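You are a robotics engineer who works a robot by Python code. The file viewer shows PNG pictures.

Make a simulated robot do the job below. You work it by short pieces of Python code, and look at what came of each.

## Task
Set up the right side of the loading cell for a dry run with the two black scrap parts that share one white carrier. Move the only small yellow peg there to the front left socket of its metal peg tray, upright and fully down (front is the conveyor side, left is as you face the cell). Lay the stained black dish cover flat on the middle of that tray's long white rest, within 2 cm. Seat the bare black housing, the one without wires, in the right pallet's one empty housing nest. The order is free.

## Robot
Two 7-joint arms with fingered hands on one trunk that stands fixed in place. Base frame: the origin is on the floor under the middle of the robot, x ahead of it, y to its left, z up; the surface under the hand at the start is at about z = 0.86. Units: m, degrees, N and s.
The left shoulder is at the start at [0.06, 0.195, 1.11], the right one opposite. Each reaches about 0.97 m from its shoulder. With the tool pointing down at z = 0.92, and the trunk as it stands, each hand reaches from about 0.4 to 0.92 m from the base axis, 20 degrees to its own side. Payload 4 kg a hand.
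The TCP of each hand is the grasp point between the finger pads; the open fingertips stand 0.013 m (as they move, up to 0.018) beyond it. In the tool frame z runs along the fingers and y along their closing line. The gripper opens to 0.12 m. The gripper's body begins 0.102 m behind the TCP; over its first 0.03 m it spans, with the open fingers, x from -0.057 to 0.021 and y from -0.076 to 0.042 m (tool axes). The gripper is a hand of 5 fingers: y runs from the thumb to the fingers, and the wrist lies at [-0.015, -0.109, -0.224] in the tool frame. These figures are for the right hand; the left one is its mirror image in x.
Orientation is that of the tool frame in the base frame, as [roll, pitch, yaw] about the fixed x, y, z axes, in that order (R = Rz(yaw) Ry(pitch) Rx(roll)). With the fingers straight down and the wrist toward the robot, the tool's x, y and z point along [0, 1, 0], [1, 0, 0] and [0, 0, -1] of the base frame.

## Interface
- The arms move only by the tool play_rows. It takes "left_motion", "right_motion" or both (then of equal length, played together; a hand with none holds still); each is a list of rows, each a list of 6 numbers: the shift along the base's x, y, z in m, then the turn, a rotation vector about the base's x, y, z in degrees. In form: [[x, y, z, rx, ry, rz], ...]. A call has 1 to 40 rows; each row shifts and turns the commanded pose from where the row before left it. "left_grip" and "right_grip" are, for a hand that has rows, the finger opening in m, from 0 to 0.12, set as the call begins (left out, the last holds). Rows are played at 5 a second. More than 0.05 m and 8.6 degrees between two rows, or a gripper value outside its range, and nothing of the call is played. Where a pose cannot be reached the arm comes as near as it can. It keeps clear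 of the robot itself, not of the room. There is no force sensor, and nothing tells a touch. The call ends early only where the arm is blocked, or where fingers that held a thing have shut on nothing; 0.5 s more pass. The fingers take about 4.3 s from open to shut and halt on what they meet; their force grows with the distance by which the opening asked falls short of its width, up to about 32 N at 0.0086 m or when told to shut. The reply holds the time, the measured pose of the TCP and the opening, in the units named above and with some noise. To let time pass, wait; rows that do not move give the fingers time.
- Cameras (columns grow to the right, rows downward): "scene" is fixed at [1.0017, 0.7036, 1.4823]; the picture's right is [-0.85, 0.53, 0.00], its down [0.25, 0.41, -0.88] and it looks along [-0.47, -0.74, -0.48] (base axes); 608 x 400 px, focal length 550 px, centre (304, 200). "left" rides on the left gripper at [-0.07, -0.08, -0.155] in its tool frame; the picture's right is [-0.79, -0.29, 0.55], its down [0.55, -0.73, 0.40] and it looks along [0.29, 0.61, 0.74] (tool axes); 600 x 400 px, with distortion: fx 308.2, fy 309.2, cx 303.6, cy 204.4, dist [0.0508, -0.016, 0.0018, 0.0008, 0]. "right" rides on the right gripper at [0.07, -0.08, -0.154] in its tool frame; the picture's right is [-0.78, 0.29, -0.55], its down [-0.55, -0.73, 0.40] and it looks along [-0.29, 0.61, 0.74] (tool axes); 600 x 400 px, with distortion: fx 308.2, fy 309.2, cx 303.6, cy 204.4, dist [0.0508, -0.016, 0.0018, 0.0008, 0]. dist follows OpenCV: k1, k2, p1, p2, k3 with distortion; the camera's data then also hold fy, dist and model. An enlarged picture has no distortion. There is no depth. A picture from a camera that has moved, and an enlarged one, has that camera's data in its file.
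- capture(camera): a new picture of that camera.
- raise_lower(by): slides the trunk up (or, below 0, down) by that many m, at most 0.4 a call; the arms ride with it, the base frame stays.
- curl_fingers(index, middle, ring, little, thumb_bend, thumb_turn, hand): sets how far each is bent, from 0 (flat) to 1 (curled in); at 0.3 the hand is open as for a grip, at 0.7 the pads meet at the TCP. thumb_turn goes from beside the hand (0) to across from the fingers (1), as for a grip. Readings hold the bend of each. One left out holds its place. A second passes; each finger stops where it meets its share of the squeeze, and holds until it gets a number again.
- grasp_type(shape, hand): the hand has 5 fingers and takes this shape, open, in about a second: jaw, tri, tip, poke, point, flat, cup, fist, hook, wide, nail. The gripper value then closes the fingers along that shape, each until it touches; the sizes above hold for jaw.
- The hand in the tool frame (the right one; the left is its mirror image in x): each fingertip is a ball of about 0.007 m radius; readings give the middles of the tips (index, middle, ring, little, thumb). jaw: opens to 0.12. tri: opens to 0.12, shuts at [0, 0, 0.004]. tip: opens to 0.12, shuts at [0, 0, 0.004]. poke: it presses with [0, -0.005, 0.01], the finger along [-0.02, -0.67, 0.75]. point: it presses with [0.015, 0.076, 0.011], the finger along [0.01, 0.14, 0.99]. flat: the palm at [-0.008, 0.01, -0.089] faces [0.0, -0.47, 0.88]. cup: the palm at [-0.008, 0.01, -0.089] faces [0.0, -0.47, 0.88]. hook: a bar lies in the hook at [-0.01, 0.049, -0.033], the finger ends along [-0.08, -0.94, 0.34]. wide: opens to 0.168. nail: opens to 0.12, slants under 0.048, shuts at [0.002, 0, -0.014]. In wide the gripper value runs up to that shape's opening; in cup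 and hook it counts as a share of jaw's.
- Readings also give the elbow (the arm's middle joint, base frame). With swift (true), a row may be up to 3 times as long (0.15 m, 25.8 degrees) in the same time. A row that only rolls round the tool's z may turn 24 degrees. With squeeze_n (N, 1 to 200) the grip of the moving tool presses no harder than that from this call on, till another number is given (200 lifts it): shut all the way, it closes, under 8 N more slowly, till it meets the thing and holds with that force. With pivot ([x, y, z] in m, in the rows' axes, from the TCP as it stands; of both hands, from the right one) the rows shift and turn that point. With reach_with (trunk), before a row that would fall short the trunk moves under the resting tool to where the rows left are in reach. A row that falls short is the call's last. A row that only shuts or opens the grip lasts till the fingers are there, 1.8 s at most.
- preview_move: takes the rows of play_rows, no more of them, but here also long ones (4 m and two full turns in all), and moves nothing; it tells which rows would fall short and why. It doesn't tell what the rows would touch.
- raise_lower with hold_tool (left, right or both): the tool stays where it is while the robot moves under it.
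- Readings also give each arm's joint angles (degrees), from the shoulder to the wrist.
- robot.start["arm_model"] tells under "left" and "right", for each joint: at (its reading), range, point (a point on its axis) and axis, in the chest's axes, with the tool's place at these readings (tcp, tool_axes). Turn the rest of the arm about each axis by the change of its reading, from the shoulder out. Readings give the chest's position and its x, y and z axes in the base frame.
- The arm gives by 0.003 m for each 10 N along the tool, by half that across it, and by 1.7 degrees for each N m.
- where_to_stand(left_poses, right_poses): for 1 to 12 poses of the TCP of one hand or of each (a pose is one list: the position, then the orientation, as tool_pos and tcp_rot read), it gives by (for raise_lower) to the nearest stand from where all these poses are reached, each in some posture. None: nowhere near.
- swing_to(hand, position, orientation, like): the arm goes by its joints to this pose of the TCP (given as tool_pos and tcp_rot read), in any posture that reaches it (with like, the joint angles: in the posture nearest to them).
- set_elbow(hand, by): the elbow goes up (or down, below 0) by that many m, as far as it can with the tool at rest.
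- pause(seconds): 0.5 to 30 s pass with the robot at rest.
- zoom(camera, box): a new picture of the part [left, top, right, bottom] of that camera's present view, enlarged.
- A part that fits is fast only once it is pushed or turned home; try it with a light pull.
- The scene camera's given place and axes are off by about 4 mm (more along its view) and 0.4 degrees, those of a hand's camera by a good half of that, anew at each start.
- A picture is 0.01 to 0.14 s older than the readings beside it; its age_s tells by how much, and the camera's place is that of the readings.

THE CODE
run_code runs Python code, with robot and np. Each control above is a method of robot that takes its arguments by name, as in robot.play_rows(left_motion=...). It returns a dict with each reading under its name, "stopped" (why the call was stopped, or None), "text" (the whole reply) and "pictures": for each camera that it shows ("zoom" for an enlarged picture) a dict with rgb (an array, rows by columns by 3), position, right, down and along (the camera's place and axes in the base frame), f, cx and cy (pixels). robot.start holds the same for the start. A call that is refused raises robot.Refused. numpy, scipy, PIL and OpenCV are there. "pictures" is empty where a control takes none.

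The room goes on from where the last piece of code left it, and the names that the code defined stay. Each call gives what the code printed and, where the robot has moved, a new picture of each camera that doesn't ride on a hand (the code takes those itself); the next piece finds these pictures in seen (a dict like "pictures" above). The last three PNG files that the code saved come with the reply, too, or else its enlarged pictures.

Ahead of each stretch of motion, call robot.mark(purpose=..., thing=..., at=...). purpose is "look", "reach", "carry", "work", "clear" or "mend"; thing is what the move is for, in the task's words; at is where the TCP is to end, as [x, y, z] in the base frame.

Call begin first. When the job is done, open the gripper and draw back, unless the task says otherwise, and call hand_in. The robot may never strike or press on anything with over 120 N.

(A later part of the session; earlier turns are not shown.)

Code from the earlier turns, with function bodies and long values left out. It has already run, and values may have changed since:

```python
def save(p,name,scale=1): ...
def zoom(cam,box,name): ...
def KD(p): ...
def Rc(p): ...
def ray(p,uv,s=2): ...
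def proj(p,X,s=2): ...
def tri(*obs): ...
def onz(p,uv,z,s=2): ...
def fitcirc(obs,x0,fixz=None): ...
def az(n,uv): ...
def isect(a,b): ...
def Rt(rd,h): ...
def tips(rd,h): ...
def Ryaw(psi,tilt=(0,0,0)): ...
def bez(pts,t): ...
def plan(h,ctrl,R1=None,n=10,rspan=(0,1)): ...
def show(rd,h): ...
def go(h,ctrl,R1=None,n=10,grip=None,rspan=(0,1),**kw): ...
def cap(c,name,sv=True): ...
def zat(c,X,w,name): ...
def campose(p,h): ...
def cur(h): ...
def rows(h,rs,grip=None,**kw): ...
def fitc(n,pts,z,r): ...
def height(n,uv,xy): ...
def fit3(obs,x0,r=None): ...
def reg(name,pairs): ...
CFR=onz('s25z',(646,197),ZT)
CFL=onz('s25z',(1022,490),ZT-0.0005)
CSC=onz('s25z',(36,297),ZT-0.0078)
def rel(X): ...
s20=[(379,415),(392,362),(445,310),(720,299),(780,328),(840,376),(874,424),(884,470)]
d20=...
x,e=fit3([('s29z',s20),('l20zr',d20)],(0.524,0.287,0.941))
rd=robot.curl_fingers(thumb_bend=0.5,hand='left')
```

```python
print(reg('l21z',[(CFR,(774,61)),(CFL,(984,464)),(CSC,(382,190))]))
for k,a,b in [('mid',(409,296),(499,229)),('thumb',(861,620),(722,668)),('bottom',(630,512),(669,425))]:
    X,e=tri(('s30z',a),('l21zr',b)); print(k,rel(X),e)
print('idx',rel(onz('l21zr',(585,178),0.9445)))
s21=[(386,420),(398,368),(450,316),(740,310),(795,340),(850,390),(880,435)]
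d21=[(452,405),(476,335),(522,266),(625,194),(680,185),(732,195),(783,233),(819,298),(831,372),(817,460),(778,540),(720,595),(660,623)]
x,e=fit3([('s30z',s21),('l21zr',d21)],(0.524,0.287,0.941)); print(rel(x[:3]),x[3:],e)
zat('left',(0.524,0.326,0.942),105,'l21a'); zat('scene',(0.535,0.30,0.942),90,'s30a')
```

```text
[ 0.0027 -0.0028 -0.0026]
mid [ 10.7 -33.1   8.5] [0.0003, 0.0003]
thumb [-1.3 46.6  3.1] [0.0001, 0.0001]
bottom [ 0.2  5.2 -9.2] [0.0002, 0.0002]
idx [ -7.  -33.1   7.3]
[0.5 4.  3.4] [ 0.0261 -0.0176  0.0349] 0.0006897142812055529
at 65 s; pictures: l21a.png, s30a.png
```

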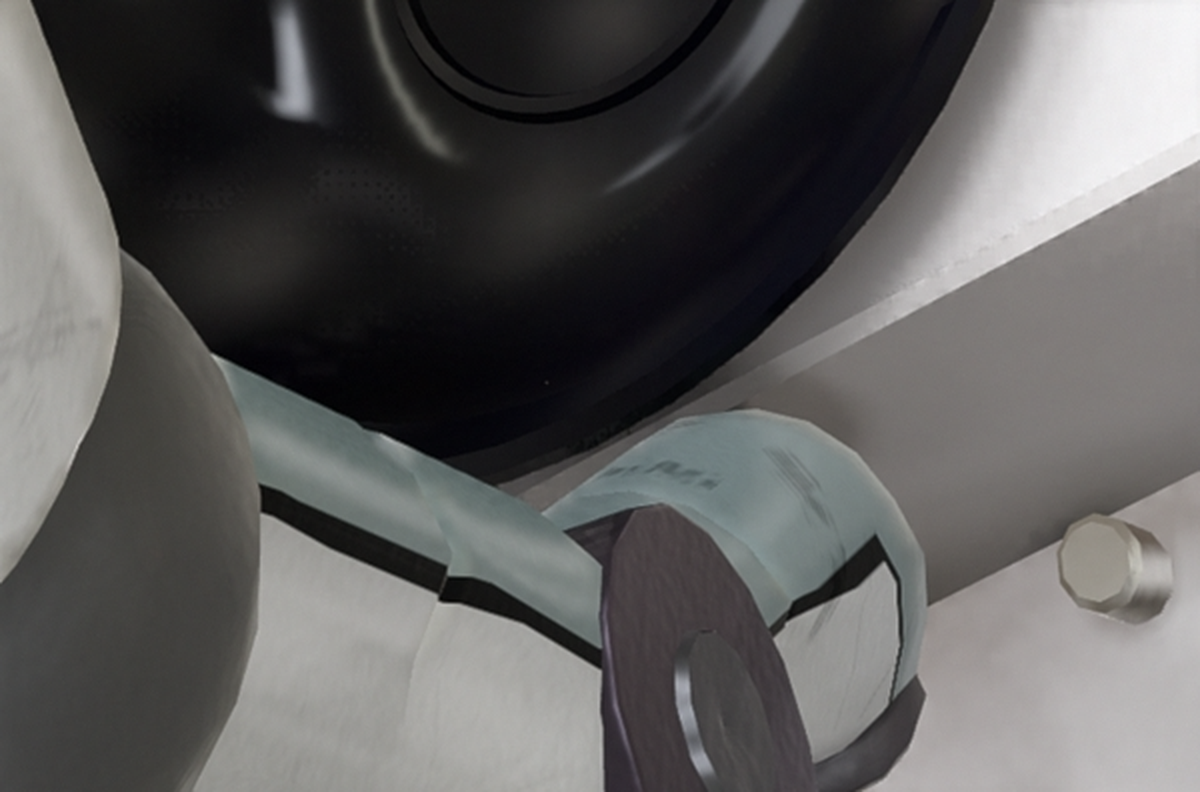

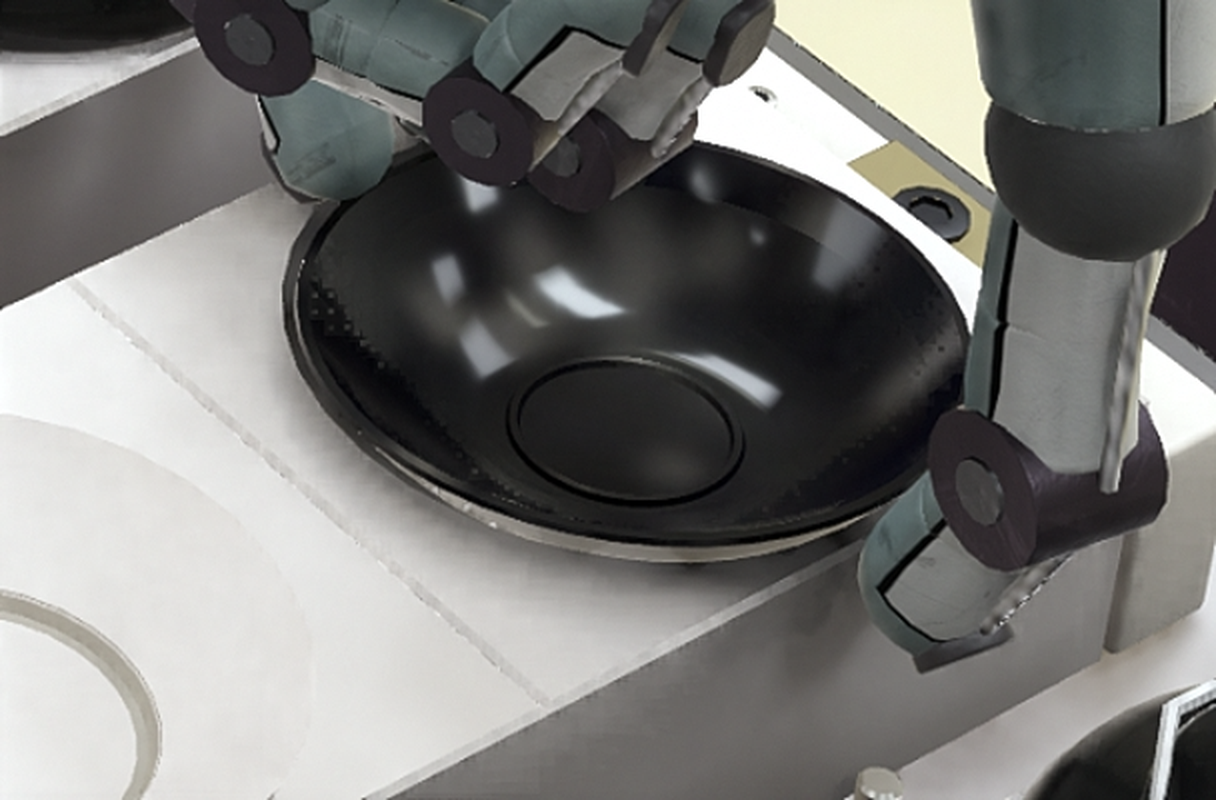

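```python
rd=robot.curl_fingers(thumb_bend=0.52,hand='left'); show(rd,'left')
zat('left',(0.524,0.326,0.942),105,'l22a')
rd=rows('left',[[0,0,0,0.7,0,0],[0,0,0,0.9,0,0],[0,0,0,0.8,0,0]],pivot=[0,-0.0413,-0.002])
zat('left',(0.525,0.295,0.945),300,'l22z'); zat('scene',(0.525,0.2875,0.945),120,'s31z')
```

```text
t 66.0 stopped None
  tool_pos [0.5232, 0.2981, 0.9482]
  tcp_rot [174.8, -0.1, 0.1]
  gripper_width 0.0636
  shape fingers
  bend [0.47, 0.47, 0.95, 0.96, 0.49, 1.0]
  fingertips [[-0.0081, 0.0407, 0.0058], [0.0103, 0.041, 0.0051], [0.0243, -0.0115, -0.0665], [0.0375, -0.0109, -0.0733], [-0.0011, -0.0387, 0.0039]]
  joint angles [39.3, 28.9, 30.9, 94.9, 8.2, 64.2, -105.0]
  elbow [0.2255, 0.3989, 1.3473]
  chest [0.0017, -0.0005, 1.1099] cmd [0.5212 0.2973 0.9533]
t 67.0 stopped None
  tool_pos [0.5219, 0.2996, 0.9499]
  tcp_rot [177.1, -0.1, 0.2]
  gripper_width 0.0626
  shape fingers
  bend [0.47, 0.47, 0.95, 0.96, 0.49, 1.0]
  fingertips [[-0.0081, 0.0407, 0.0058], [0.0103, 0.041, 0.0051], [0.0243, -0.0115, -0.0665], [0.0375, -0.0109, -0.0733], [-0.0014, -0.0373, 0.004]]
  joint angles [38.0, 27.9, 30.3, 95.9, 6.6, 63.0, -103.4]
  elbow [0.2228, 0.3957, 1.3523]
  chest [0.0016, -0.0005, 1.1099] cmd [0.5212 0.2973 0.9533]
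at 68 s; pictures: scene, l22a.png, l22z.png, s31z.png
```

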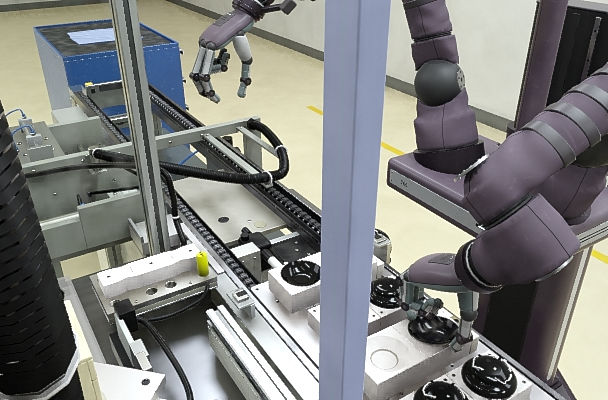

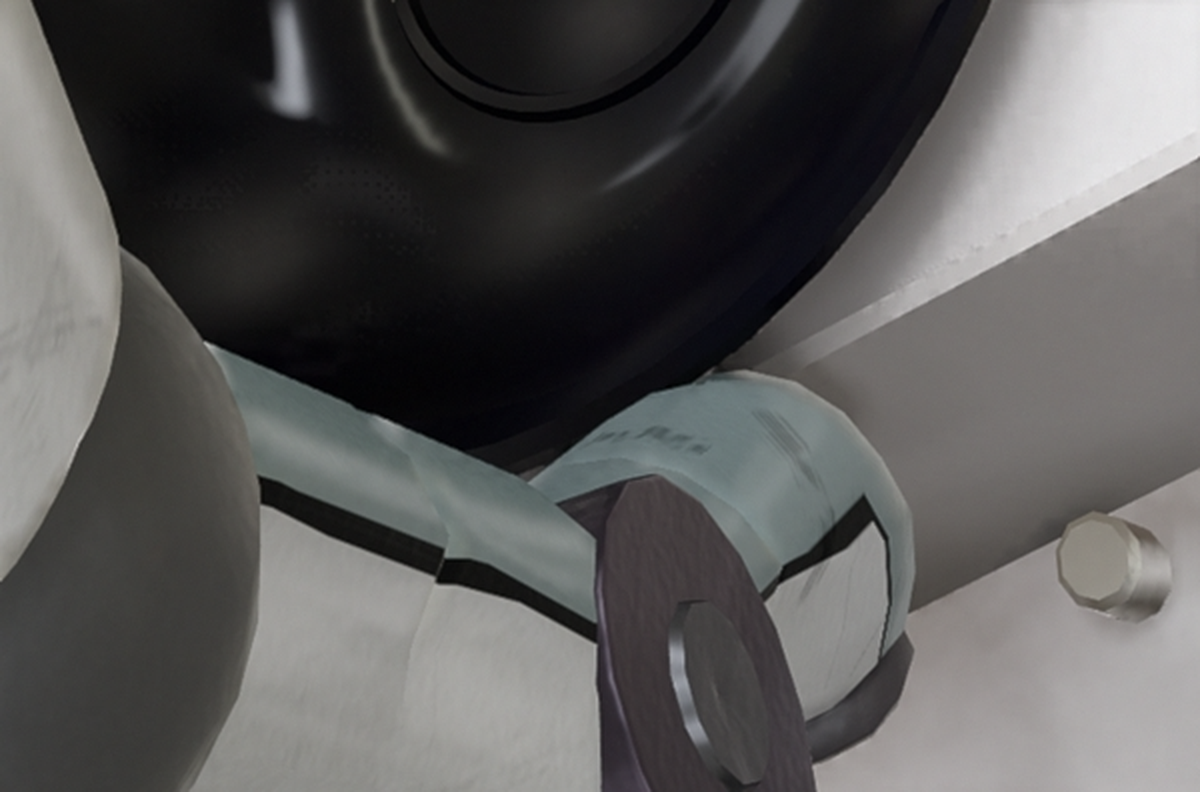

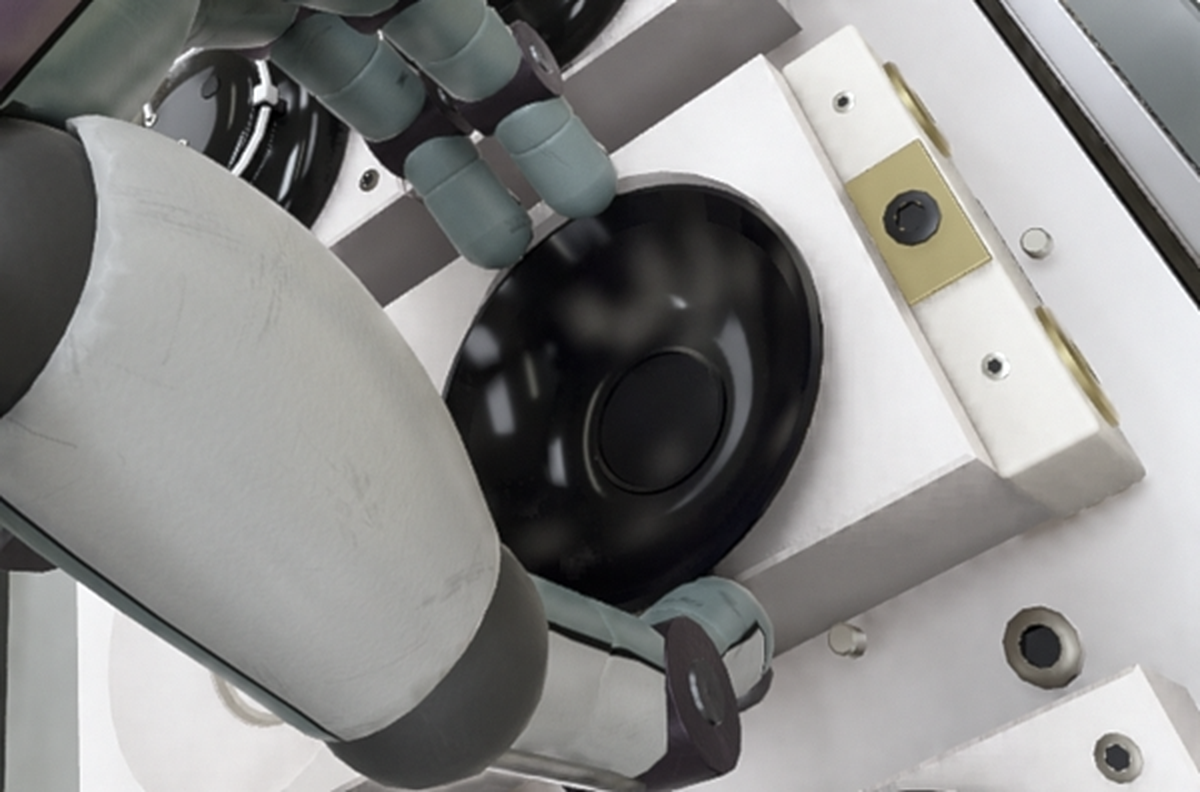

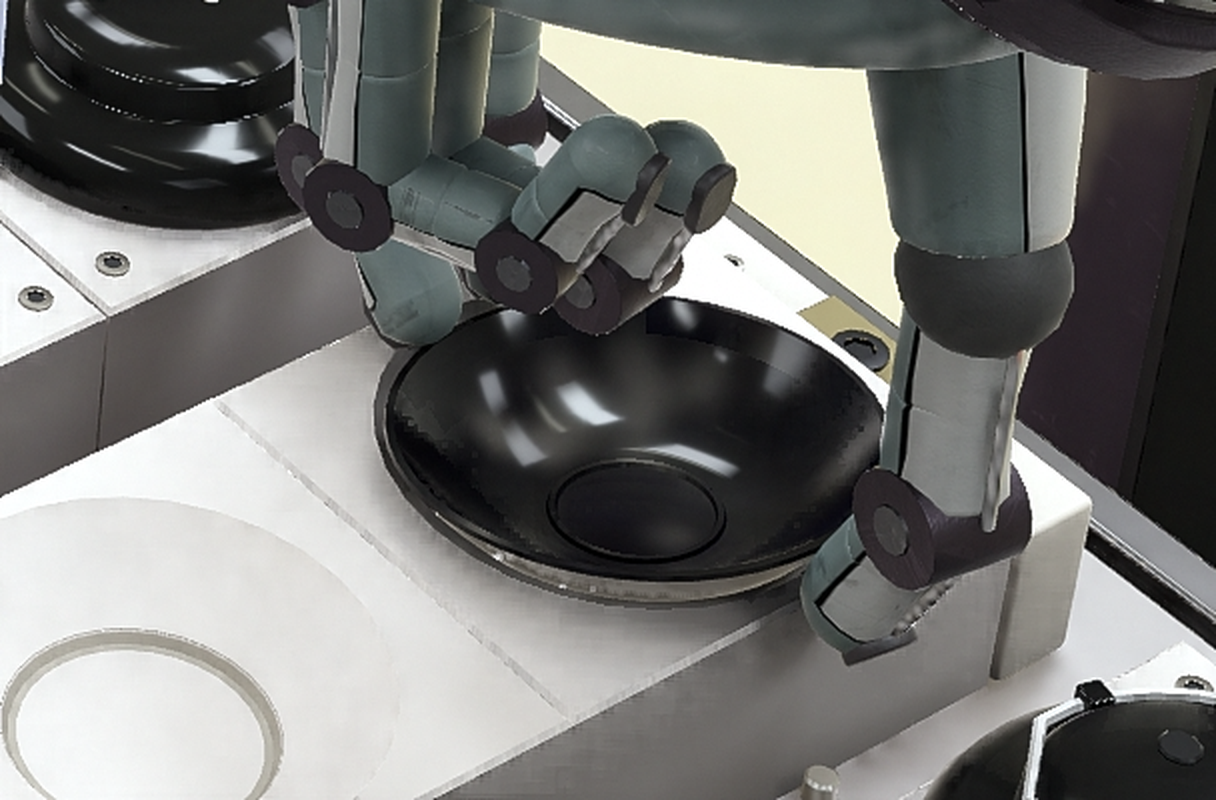

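```python
rd=rows('left',[[0,-0.0005,0.001,0,0,0],[0,-0.001,0.001,0,0,0]])
rd=robot.curl_fingers(index=0.425,middle=0.425,hand='left'); show(rd,'left')
zat('scene',(0.525,0.2875,0.945),120,'s32z'); zat('left',(0.525,0.295,0.945),300,'l23z')
```

```text
t 68.3 stopped None
  tool_pos [0.5216, 0.2978, 0.9503]
  tcp_rot [177.2, -0.1, 0.1]
  gripper_width 0.0611
  shape fingers
  bend [0.48, 0.47, 0.95, 0.96, 0.49, 1.0]
  fingertips [[-0.0071, 0.0385, 0.0042], [0.0103, 0.041, 0.0051], [0.0243, -0.0115, -0.0665], [0.0375, -0.0109, -0.0733], [-0.001, -0.0357, 0.0042]]
  joint angles [37.9, 27.7, 30.3, 96.2, 6.6, 62.9, -103.3]
  elbow [0.2249, 0.3921, 1.3541]
  chest [0.0018, -0.0004, 1.1098] cmd [0.5212 0.2958 0.9553]
t 69.3 stopped None
  tool_pos [0.5219, 0.2964, 0.9498]
  tcp_rot [177.4, -0.1, 0.1]
  gripper_width 0.0701
  shape fingers
  bend [0.42, 0.42, 0.95, 0.96, 0.48, 1.0]
  fingertips [[-0.0058, 0.0491, 0.0051], [0.0111, 0.0491, 0.0049], [0.0243, -0.0115, -0.0665], [0.0375, -0.0109, -0.0733], [-0.001, -0.0357, 0.0042]]
  joint angles [37.8, 27.7, 30.2, 96.3, 6.5, 62.8, -103.2]
  elbow [0.2244, 0.3931, 1.3528]
  chest [0.0018, -0.0004, 1.1099] cmd [0.5212 0.2958 0.9553]
at 70 s; pictures: scene, s32z.png, l23z.png
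```

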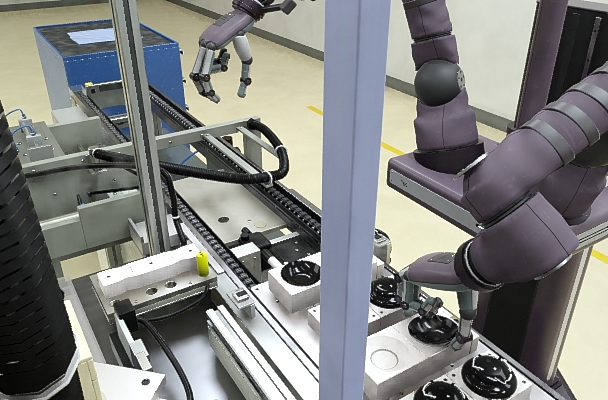

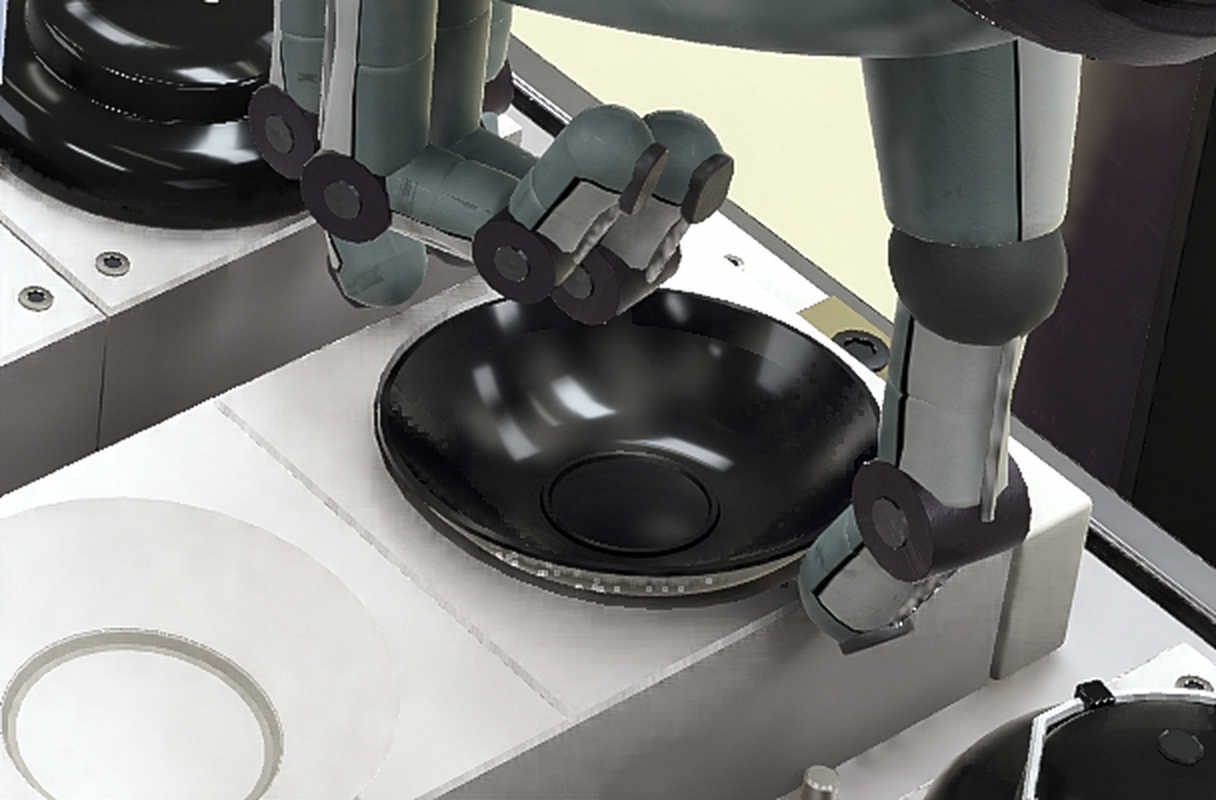

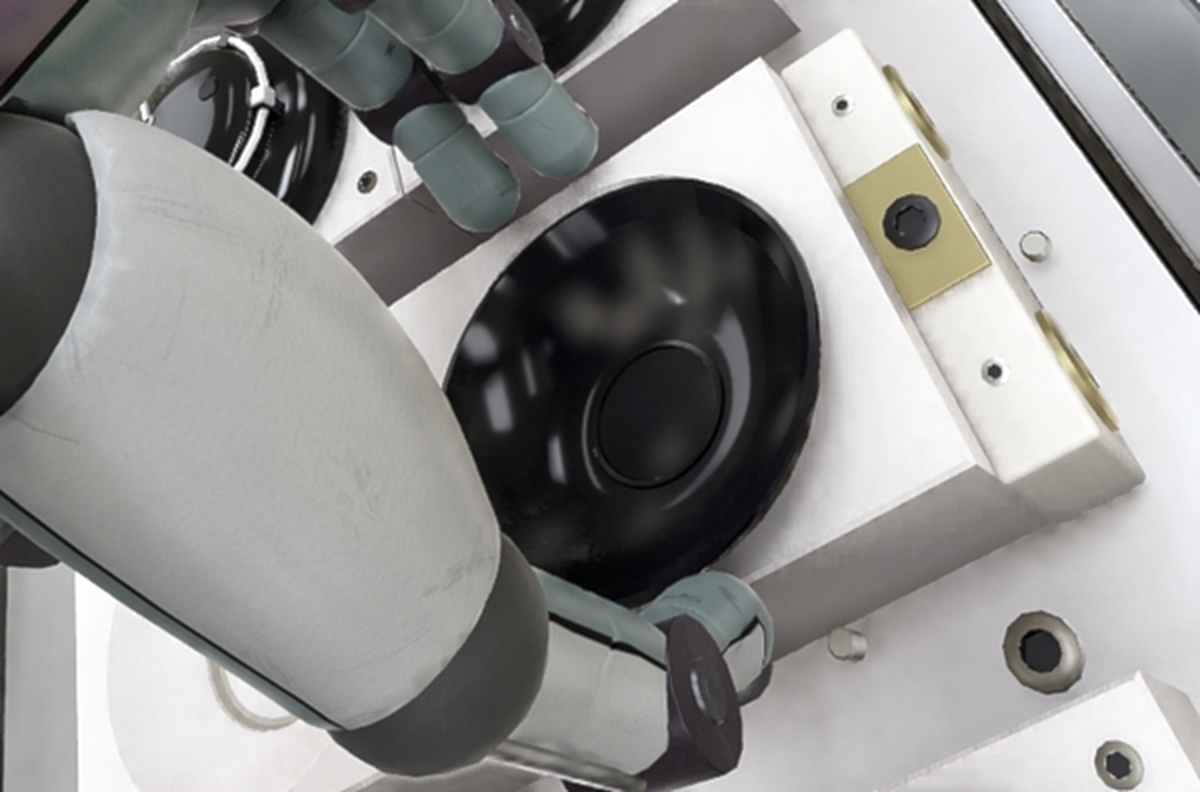

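```python
print(reg('l23z',[(CFR,(761,58)),(CFL,(978,461)),(CSC,(366,182))]))
M={}
for k,a,b in [('mid',(380,261),(480,191)),('thumb',(854,582),(706,637)),('bottom',(630,502),(659,414))]:
    X,e=tri(('s32z',a),('l23zr',b)); M[k]=rel(X); print(k,rel(X),e)
dz=(8.8-M['thumb'][2])/1000; ang=np.degrees((M['mid'][2]+dz*1000-6.5)/85); print(dz,ang)
dy=(33.5-M['thumb'][1])/1000
wy=np.array([0.05,0.1,0.17,0.2,0.2,0.17,0.11]); wz=np.array([0.5,0.35,0.15,0,0,0,0]); wr=np.array([0,0,0.1,0.2,0.25,0.25,0.2])
assert abs(dz)<0.004 and abs(dy)<0.013 and abs(ang)<4
rd=rows('left',[[0.001*a,dy*a,dz*b,ang*c,0,0] for a,b,c in zip(wy,wz,wr)],pivot=[0,0.036,-0.006])
zat('scene',(0.525,0.2875,0.945),120,'s33z'); zat('left',(0.525,0.288,0.945),300,'l24z')
```

```text
[ 0.0019 -0.002  -0.0029]
mid [ 10.  -40.3   9.5] [0.0001, 0.0001]
thumb [-2.1 43.8  7.3] [0.0, 0.0]
bottom [-0.2  4.7 -7.9] [0.0003, 0.0003]
0.001500000000000001 3.033305974222005
t 71.4 stopped None
  tool_pos [0.5215, 0.2864, 0.9495]
  tcp_rot [-179.8, 0.0, 0.1]
  gripper_width 0.0725
  shape fingers
  bend [0.42, 0.42, 0.95, 0.96, 0.47, 1.0]
  fingertips [[-0.0058, 0.0491, 0.0051], [0.0111, 0.0491, 0.0049], [0.0243, -0.0115, -0.0665], [0.0375, -0.0109, -0.0733], [-0.001, -0.0382, 0.0039]]
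  joint angles [35.0, 26.8, 29.6, 98.3, 4.3, 60.3, -100.1]
  elbow [0.2252, 0.3854, 1.3614]
  chest [0.0018, -0.0003, 1.1099] cmd [0.5222 0.2855 0.9568]
at 71 s; pictures: scene, s33z.png, l24z.png
```

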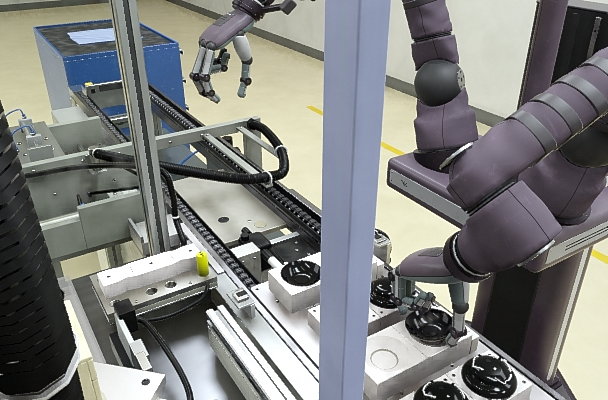

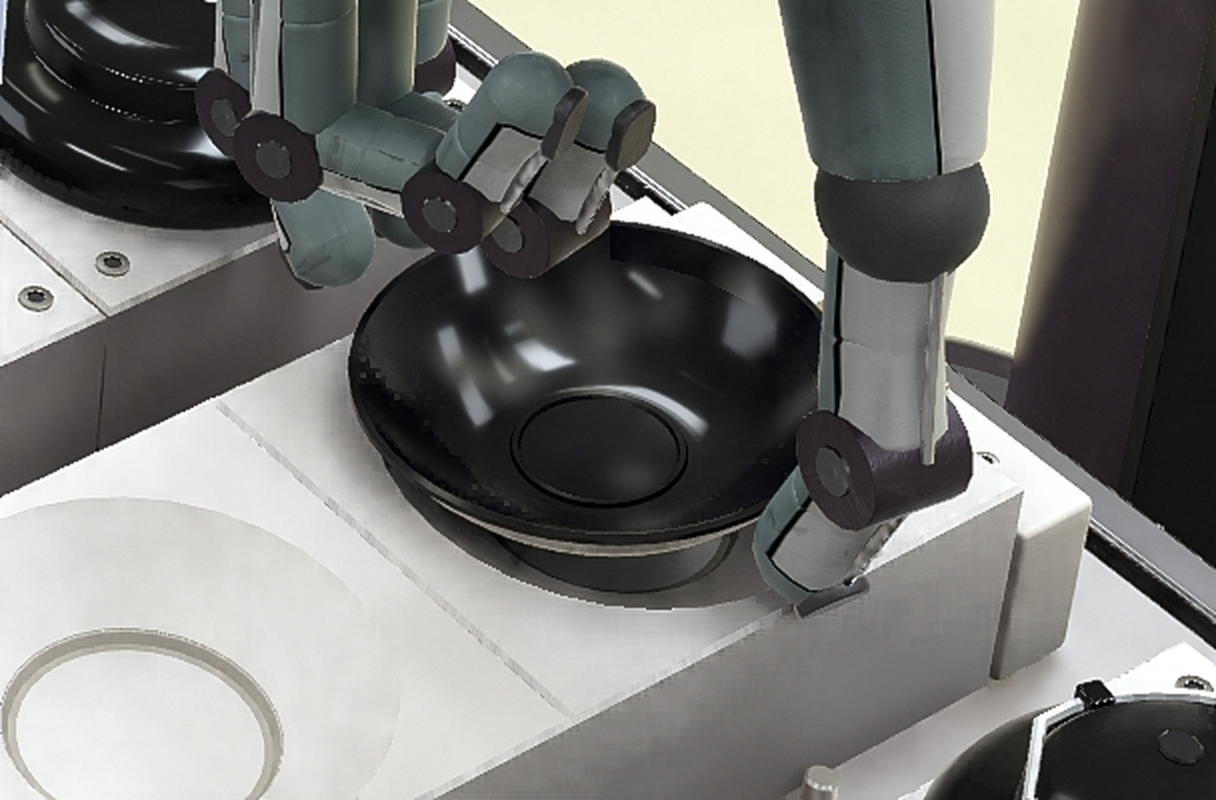

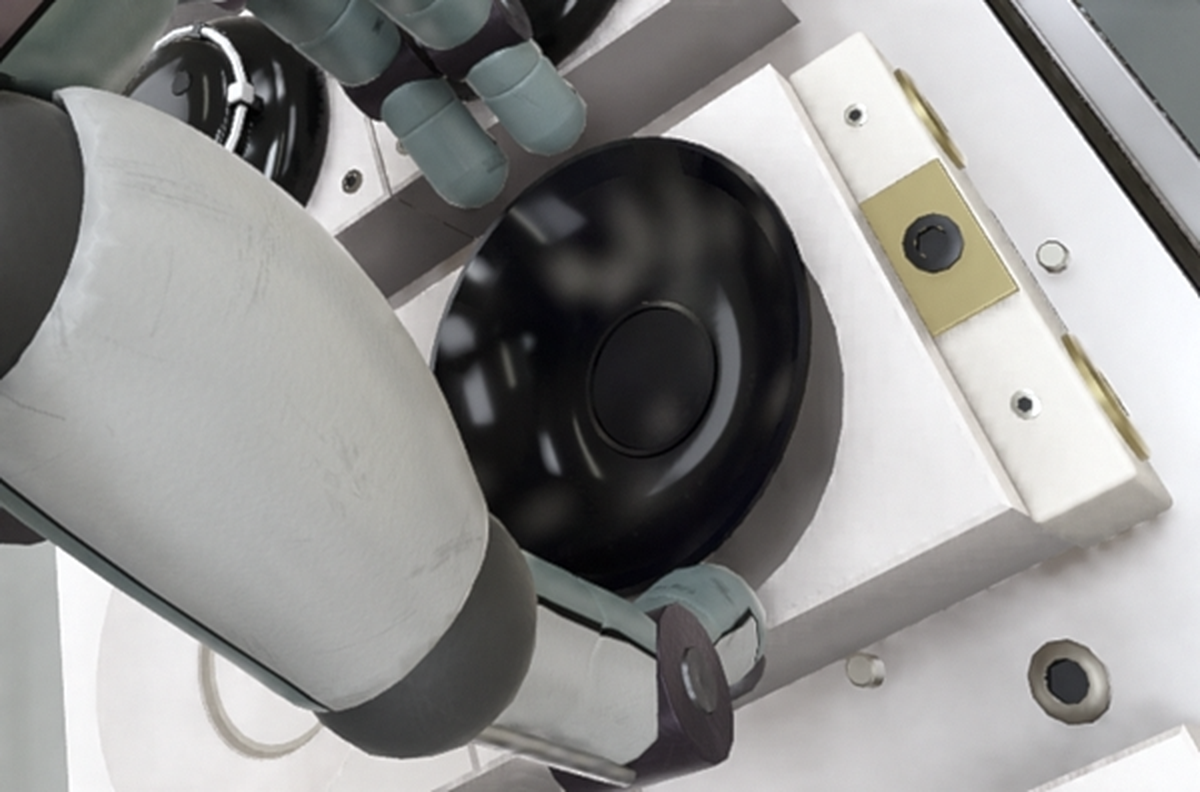

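```python
print(reg('l24z',[(CFR,(769,63)),(CFL,(1021,509)),(CSC,(351,181))]))
for k,a,b in [('mid',(328,243),(466,166)),('thumb',(808,545),(696,630)),('bottom',(599,449),(652,379))]:
    X,e=tri(('s33z',a),('l24zr',b)); M[k]=rel(X); print(k,rel(X),e)
print('idx',rel(onz('l24zr',(544,114),0.9435)))
s24=[(349,368),(360,318),(392,278),(430,256),(640,223),(720,237),(780,268),(818,305)]
d24=[(432,365),(452,292),(495,220),(555,162),(635,136),(700,148),(755,188),(795,250),(809,325),(798,410),(765,490),(715,555),(640,590)]
x,e=fit3([('s33z',s24),('l24zr',d24)],(0.524,0.287,0.941)); print(rel(x[:3]),x[3:],e)
for dx,dy in [(0,0.035),(0.009,-0.034),(-0.008,-0.034)]: print(rel(x[:3]+[dx,dy,-x[3]*dx-x[4]*dy]))
```

```text
[ 0.0032 -0.0015 -0.0051]
mid [ 11.2 -50.3   6.5] [0.0003, 0.0003]
thumb [-0.8 35.7  8.7] [0.0004, 0.0004]
bottom [-1.9 -4.2 -5.3] [0.0001, 0.0001]
idx [ -5.8 -50.6   6.3]
[-0.7 -5.3  8.7] [ 0.0999 -0.0745  0.0352] 0.0011800165306462343
[-0.7 29.7 11.3]
[  8.3 -39.3   5.3]
[ -8.7 -39.3   7. ]
at 71 s; pictures: none, as the robot has not moved
```

```python
rd=rows('left',[[0,-0.0005,0,0.7,0,-1.0],[0,-0.0006,0,0.7,0,-1.0]],pivot=[0,0.038,-0.004],squeeze_n=7)
rd=robot.curl_fingers(index=0.495,middle=0.495,hand='left'); show(rd,'left')
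zat('scene',(0.525,0.2875,0.945),120,'s34z'); zat('left',(0.525,0.288,0.945),300,'l25z')
```

```text
t 72.2 stopped None
  tool_pos [0.5221, 0.2859, 0.949]
  tcp_rot [-178.2, 0.0, -1.9]
  gripper_width 0.0734
  shape fingers
  bend [0.42, 0.42, 0.95, 0.96, 0.47, 1.0]
  fingertips [[-0.0058, 0.0491, 0.0051], [0.0111, 0.0491, 0.0049], [0.0243, -0.0115, -0.0665], [0.0375, -0.0109, -0.0733], [-0.0004, -0.0395, 0.004]]
  joint angles [33.8, 26.8, 29.3, 98.7, 2.3, 60.3, -99.9]
  elbow [0.2265, 0.3819, 1.3594]
  chest [0.0018, -0.0004, 1.1099] cmd [0.5222 0.2844 0.9568]
t 73.6 stopped None
  tool_pos [0.5214, 0.2851, 0.949]
  tcp_rot [-178.3, 0.0, -1.9]
  gripper_width 0.0652
  shape fingers
  bend [0.48, 0.49, 0.95, 0.96, 0.48, 1.0]
  fingertips [[-0.0075, 0.04, 0.0052], [0.0103, 0.0386, 0.0052], [0.0243, -0.0115, -0.0665], [0.0375, -0.0109, -0.0733], [0.0001, -0.0398, 0.0043]]
  joint angles [33.8, 26.8, 29.4, 98.7, 2.4, 60.3, -99.9]
  elbow [0.2265, 0.3819, 1.3594]
  chest [0.0018, -0.0007, 1.1099] cmd [0.5222 0.2844 0.9568]
at 74 s; pictures: scene, s34z.png, l25z.png
```

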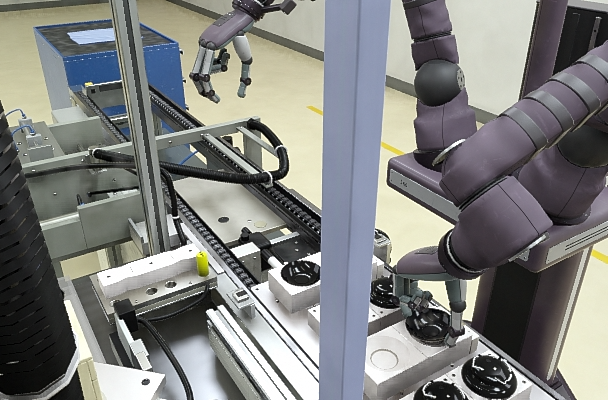

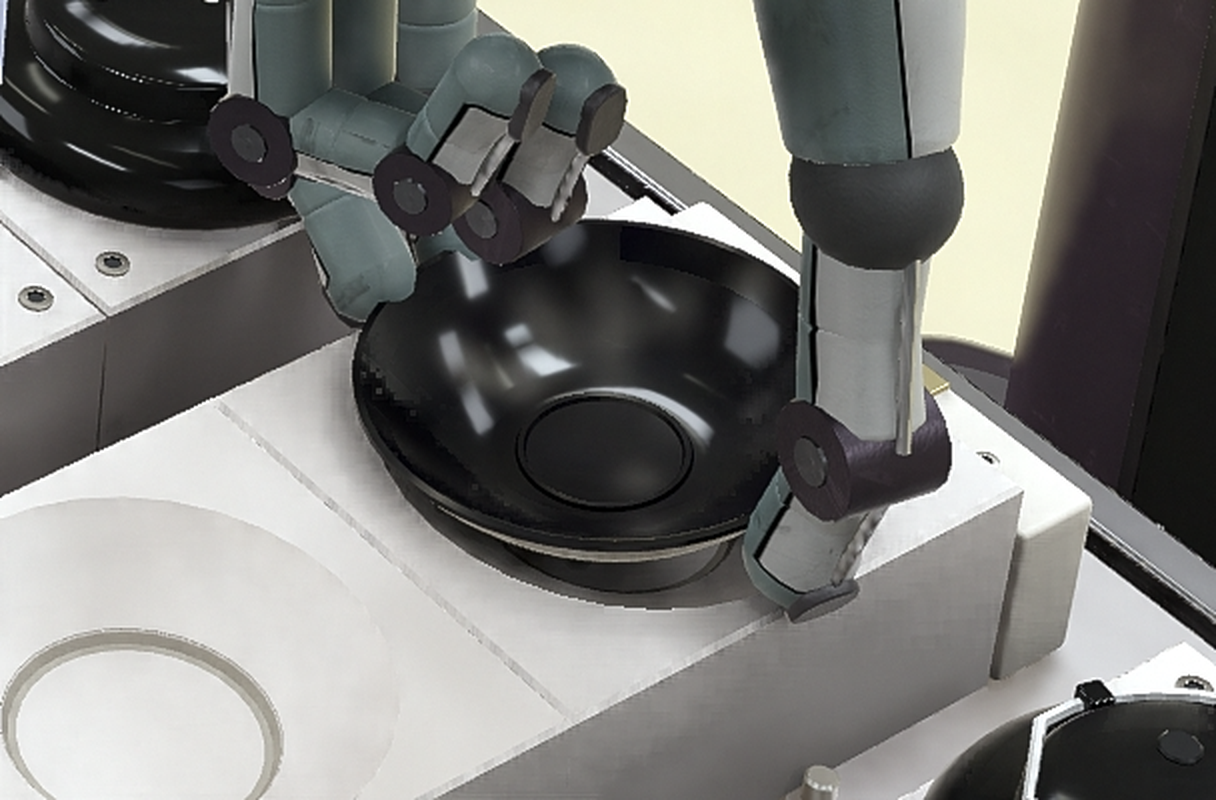

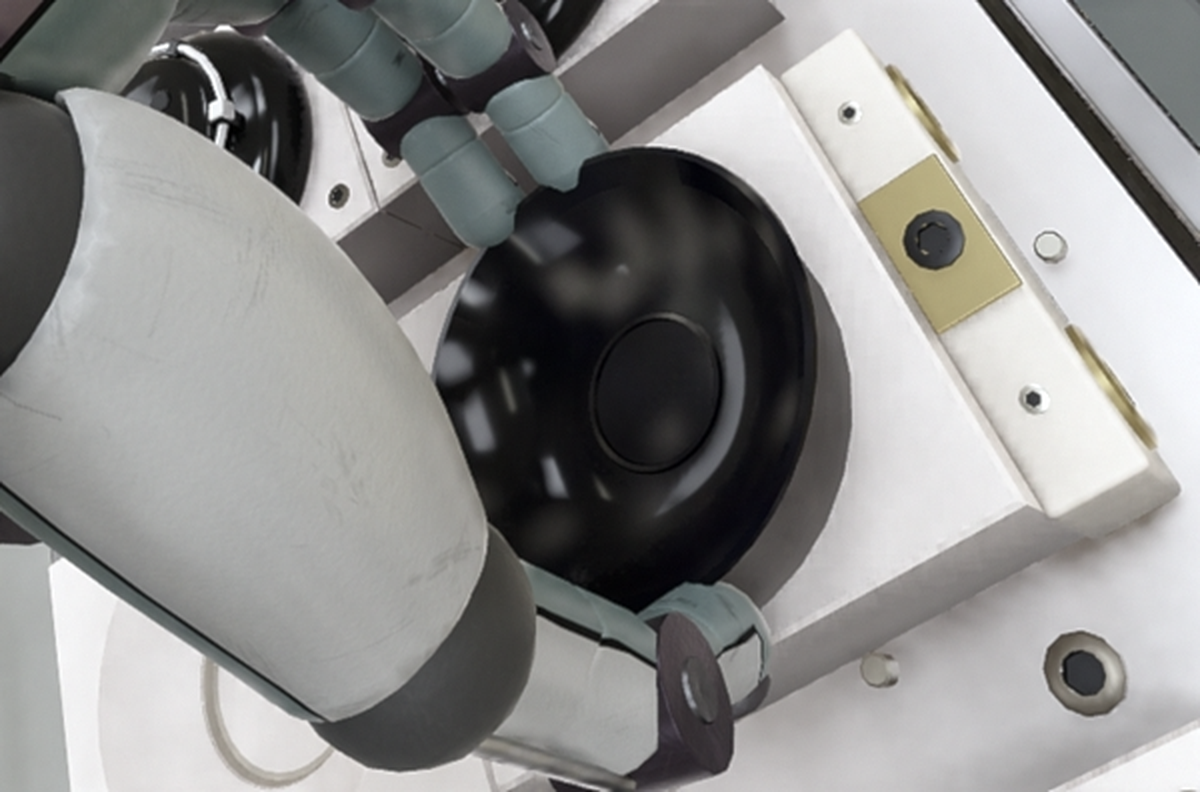

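```python
robot.mark(purpose='carry',thing='stained black dish cover',at=[0.8158,-0.078,0.965])
rd=rows('left',[[0,0,d,0,0,0] for d in [0.001,0.002,0.004,0.006,0.007,0.005]]); rdL26=rd
zat('scene',(0.525,0.2875,0.96),120,'s35z'); zat('left',(0.525,0.288,0.97),300,'l26z')
```

```text
t 75.4 stopped None
  tool_pos [0.5229, 0.285, 0.975]
  tcp_rot [-178.2, -0.1, -1.9]
  gripper_width 0.0632
  shape fingers
  bend [0.48, 0.49, 0.95, 0.96, 0.5, 1.0]
  fingertips [[-0.0061, 0.0395, 0.0051], [0.0103, 0.0386, 0.0052], [0.0243, -0.0115, -0.0665], [0.0375, -0.0109, -0.0733], [-0.0012, -0.0377, 0.0033]]
  joint angles [33.5, 24.6, 30.0, 97.6, 3.2, 63.2, -98.8]
  elbow [0.2202, 0.3749, 1.3697]
  chest [0.0018, -0.0005, 1.1099] cmd [0.5222 0.2844 0.9818]
at 76 s; pictures: scene, s35z.png, l26z.png
```

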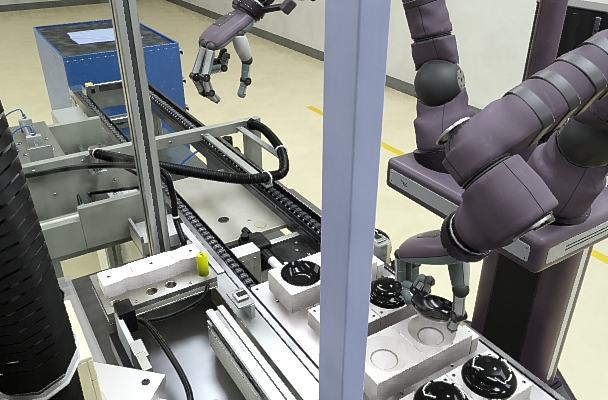

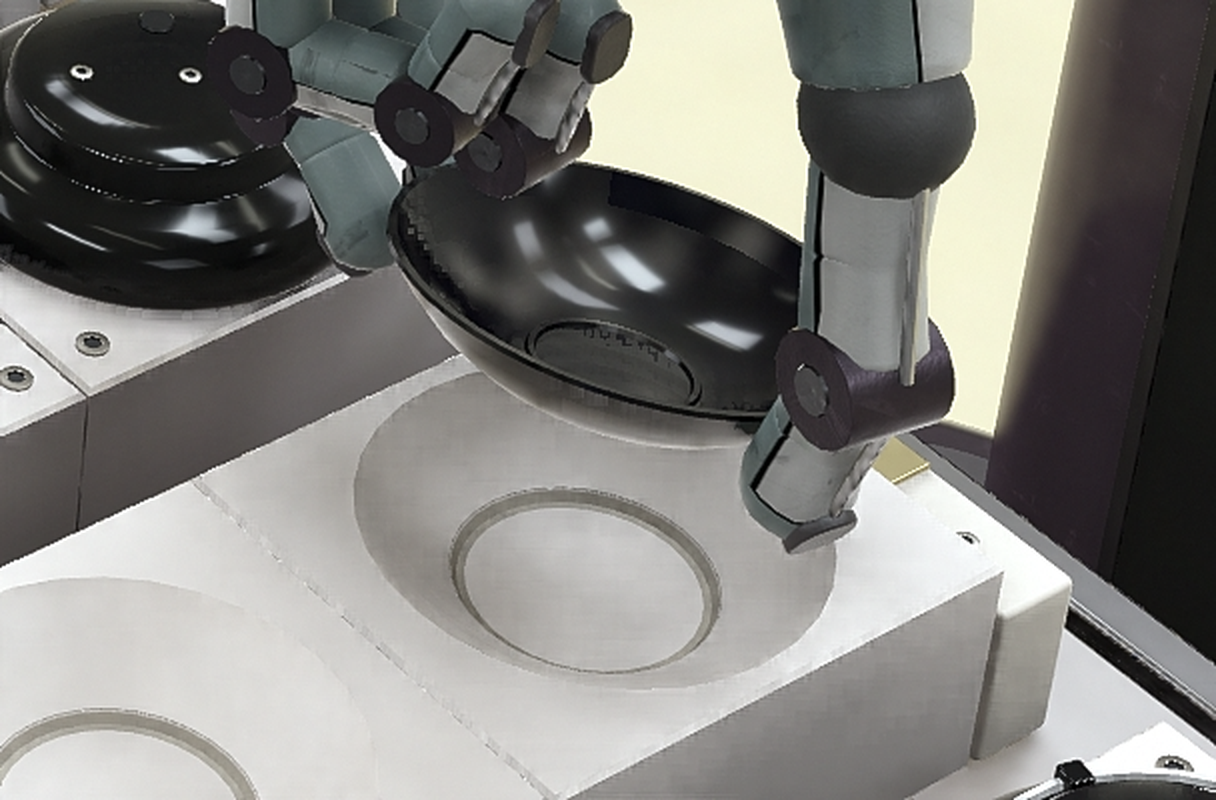

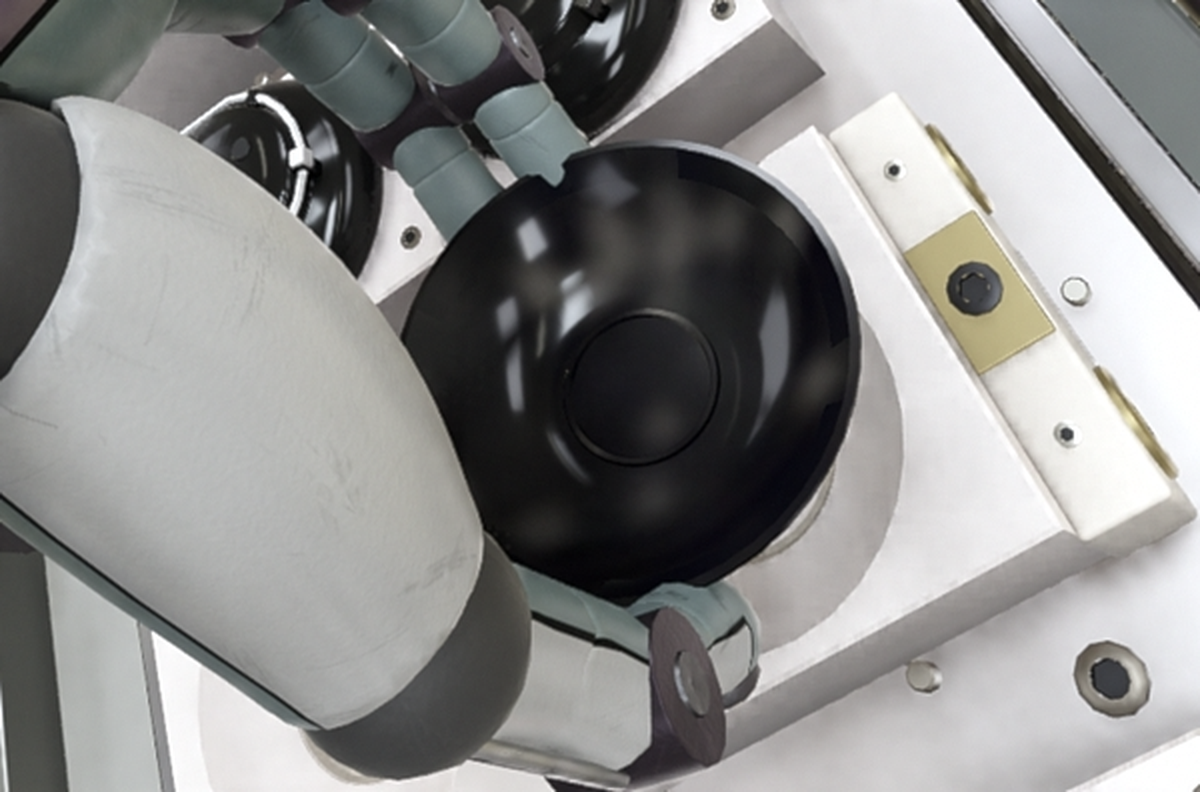

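```python
print(reg('l26z',[(CFR,(813,126)),(CFL,(1072,530)),(CSC,(410,237))]))
s26=[(387,232),(400,195),(440,172),(600,166),(680,185),(750,213),(800,241),(410,280),(470,335),(560,385),(650,413),(740,424)]
d26=[(402,335),(425,275),(470,218),(520,180),(590,148),(660,139),(730,153),(795,195),(840,260),(860,345),(848,430),(810,500),(755,557),(705,584),(610,598)]
x,e=fit3([('s35z',s26),('l26zr',d26)],(0.524,0.287,0.97)); print(x,e, np.degrees(np.arctan(x[3:5])))
for k,a,b in [('mid',(362,228),(474,217)),('thumb',(798,481),(690,648)),('bottom',(614,370),(641,387))]:
    print(k,*tri(('s35z',a),('l26zr',b)))
rd=robot.pause(seconds=1.0); show(rd,'left')
zat('scene',(0.525,0.2875,0.96),120,'s36z'); zat('left',(0.525,0.288,0.97),300,'l27z')
```

```text
[ 0.0017 -0.0028 -0.0039]
[ 0.5183  0.2832  0.9752 -0.2143 -0.0469  0.035 ] 0.0014042032616851385 [-12.098   -2.6845]
mid [0.5349 0.2449 0.967 ] [0.0006, 0.0006]
thumb [0.5257 0.3227 0.9722] [0.0001, 0.0001]
bottom [0.5215 0.2845 0.9621] [0.0, 0.0]
t 76.9 stopped None
  tool_pos [0.5227, 0.285, 0.9747]
  tcp_rot [-178.2, 0.0, -1.9]
  gripper_width 0.0623
  shape fingers
  bend [0.49, 0.49, 0.95, 0.96, 0.49, 1.0]
  fingertips [[-0.0065, 0.0391, 0.0051], [0.0103, 0.0386, 0.0052], [0.0243, -0.0115, -0.0665], [0.0375, -0.0109, -0.0733], [-0.0012, -0.0377, 0.0033]]
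  joint angles [33.5, 24.7, 30.0, 97.6, 3.2, 63.2, -98.9]
  elbow [0.2202, 0.3749, 1.3697]
  chest [0.0018, -0.0005, 1.1099] cmd [0.5222 0.2844 0.9818]
at 77 s; pictures: scene, s36z.png, l27z.png
```

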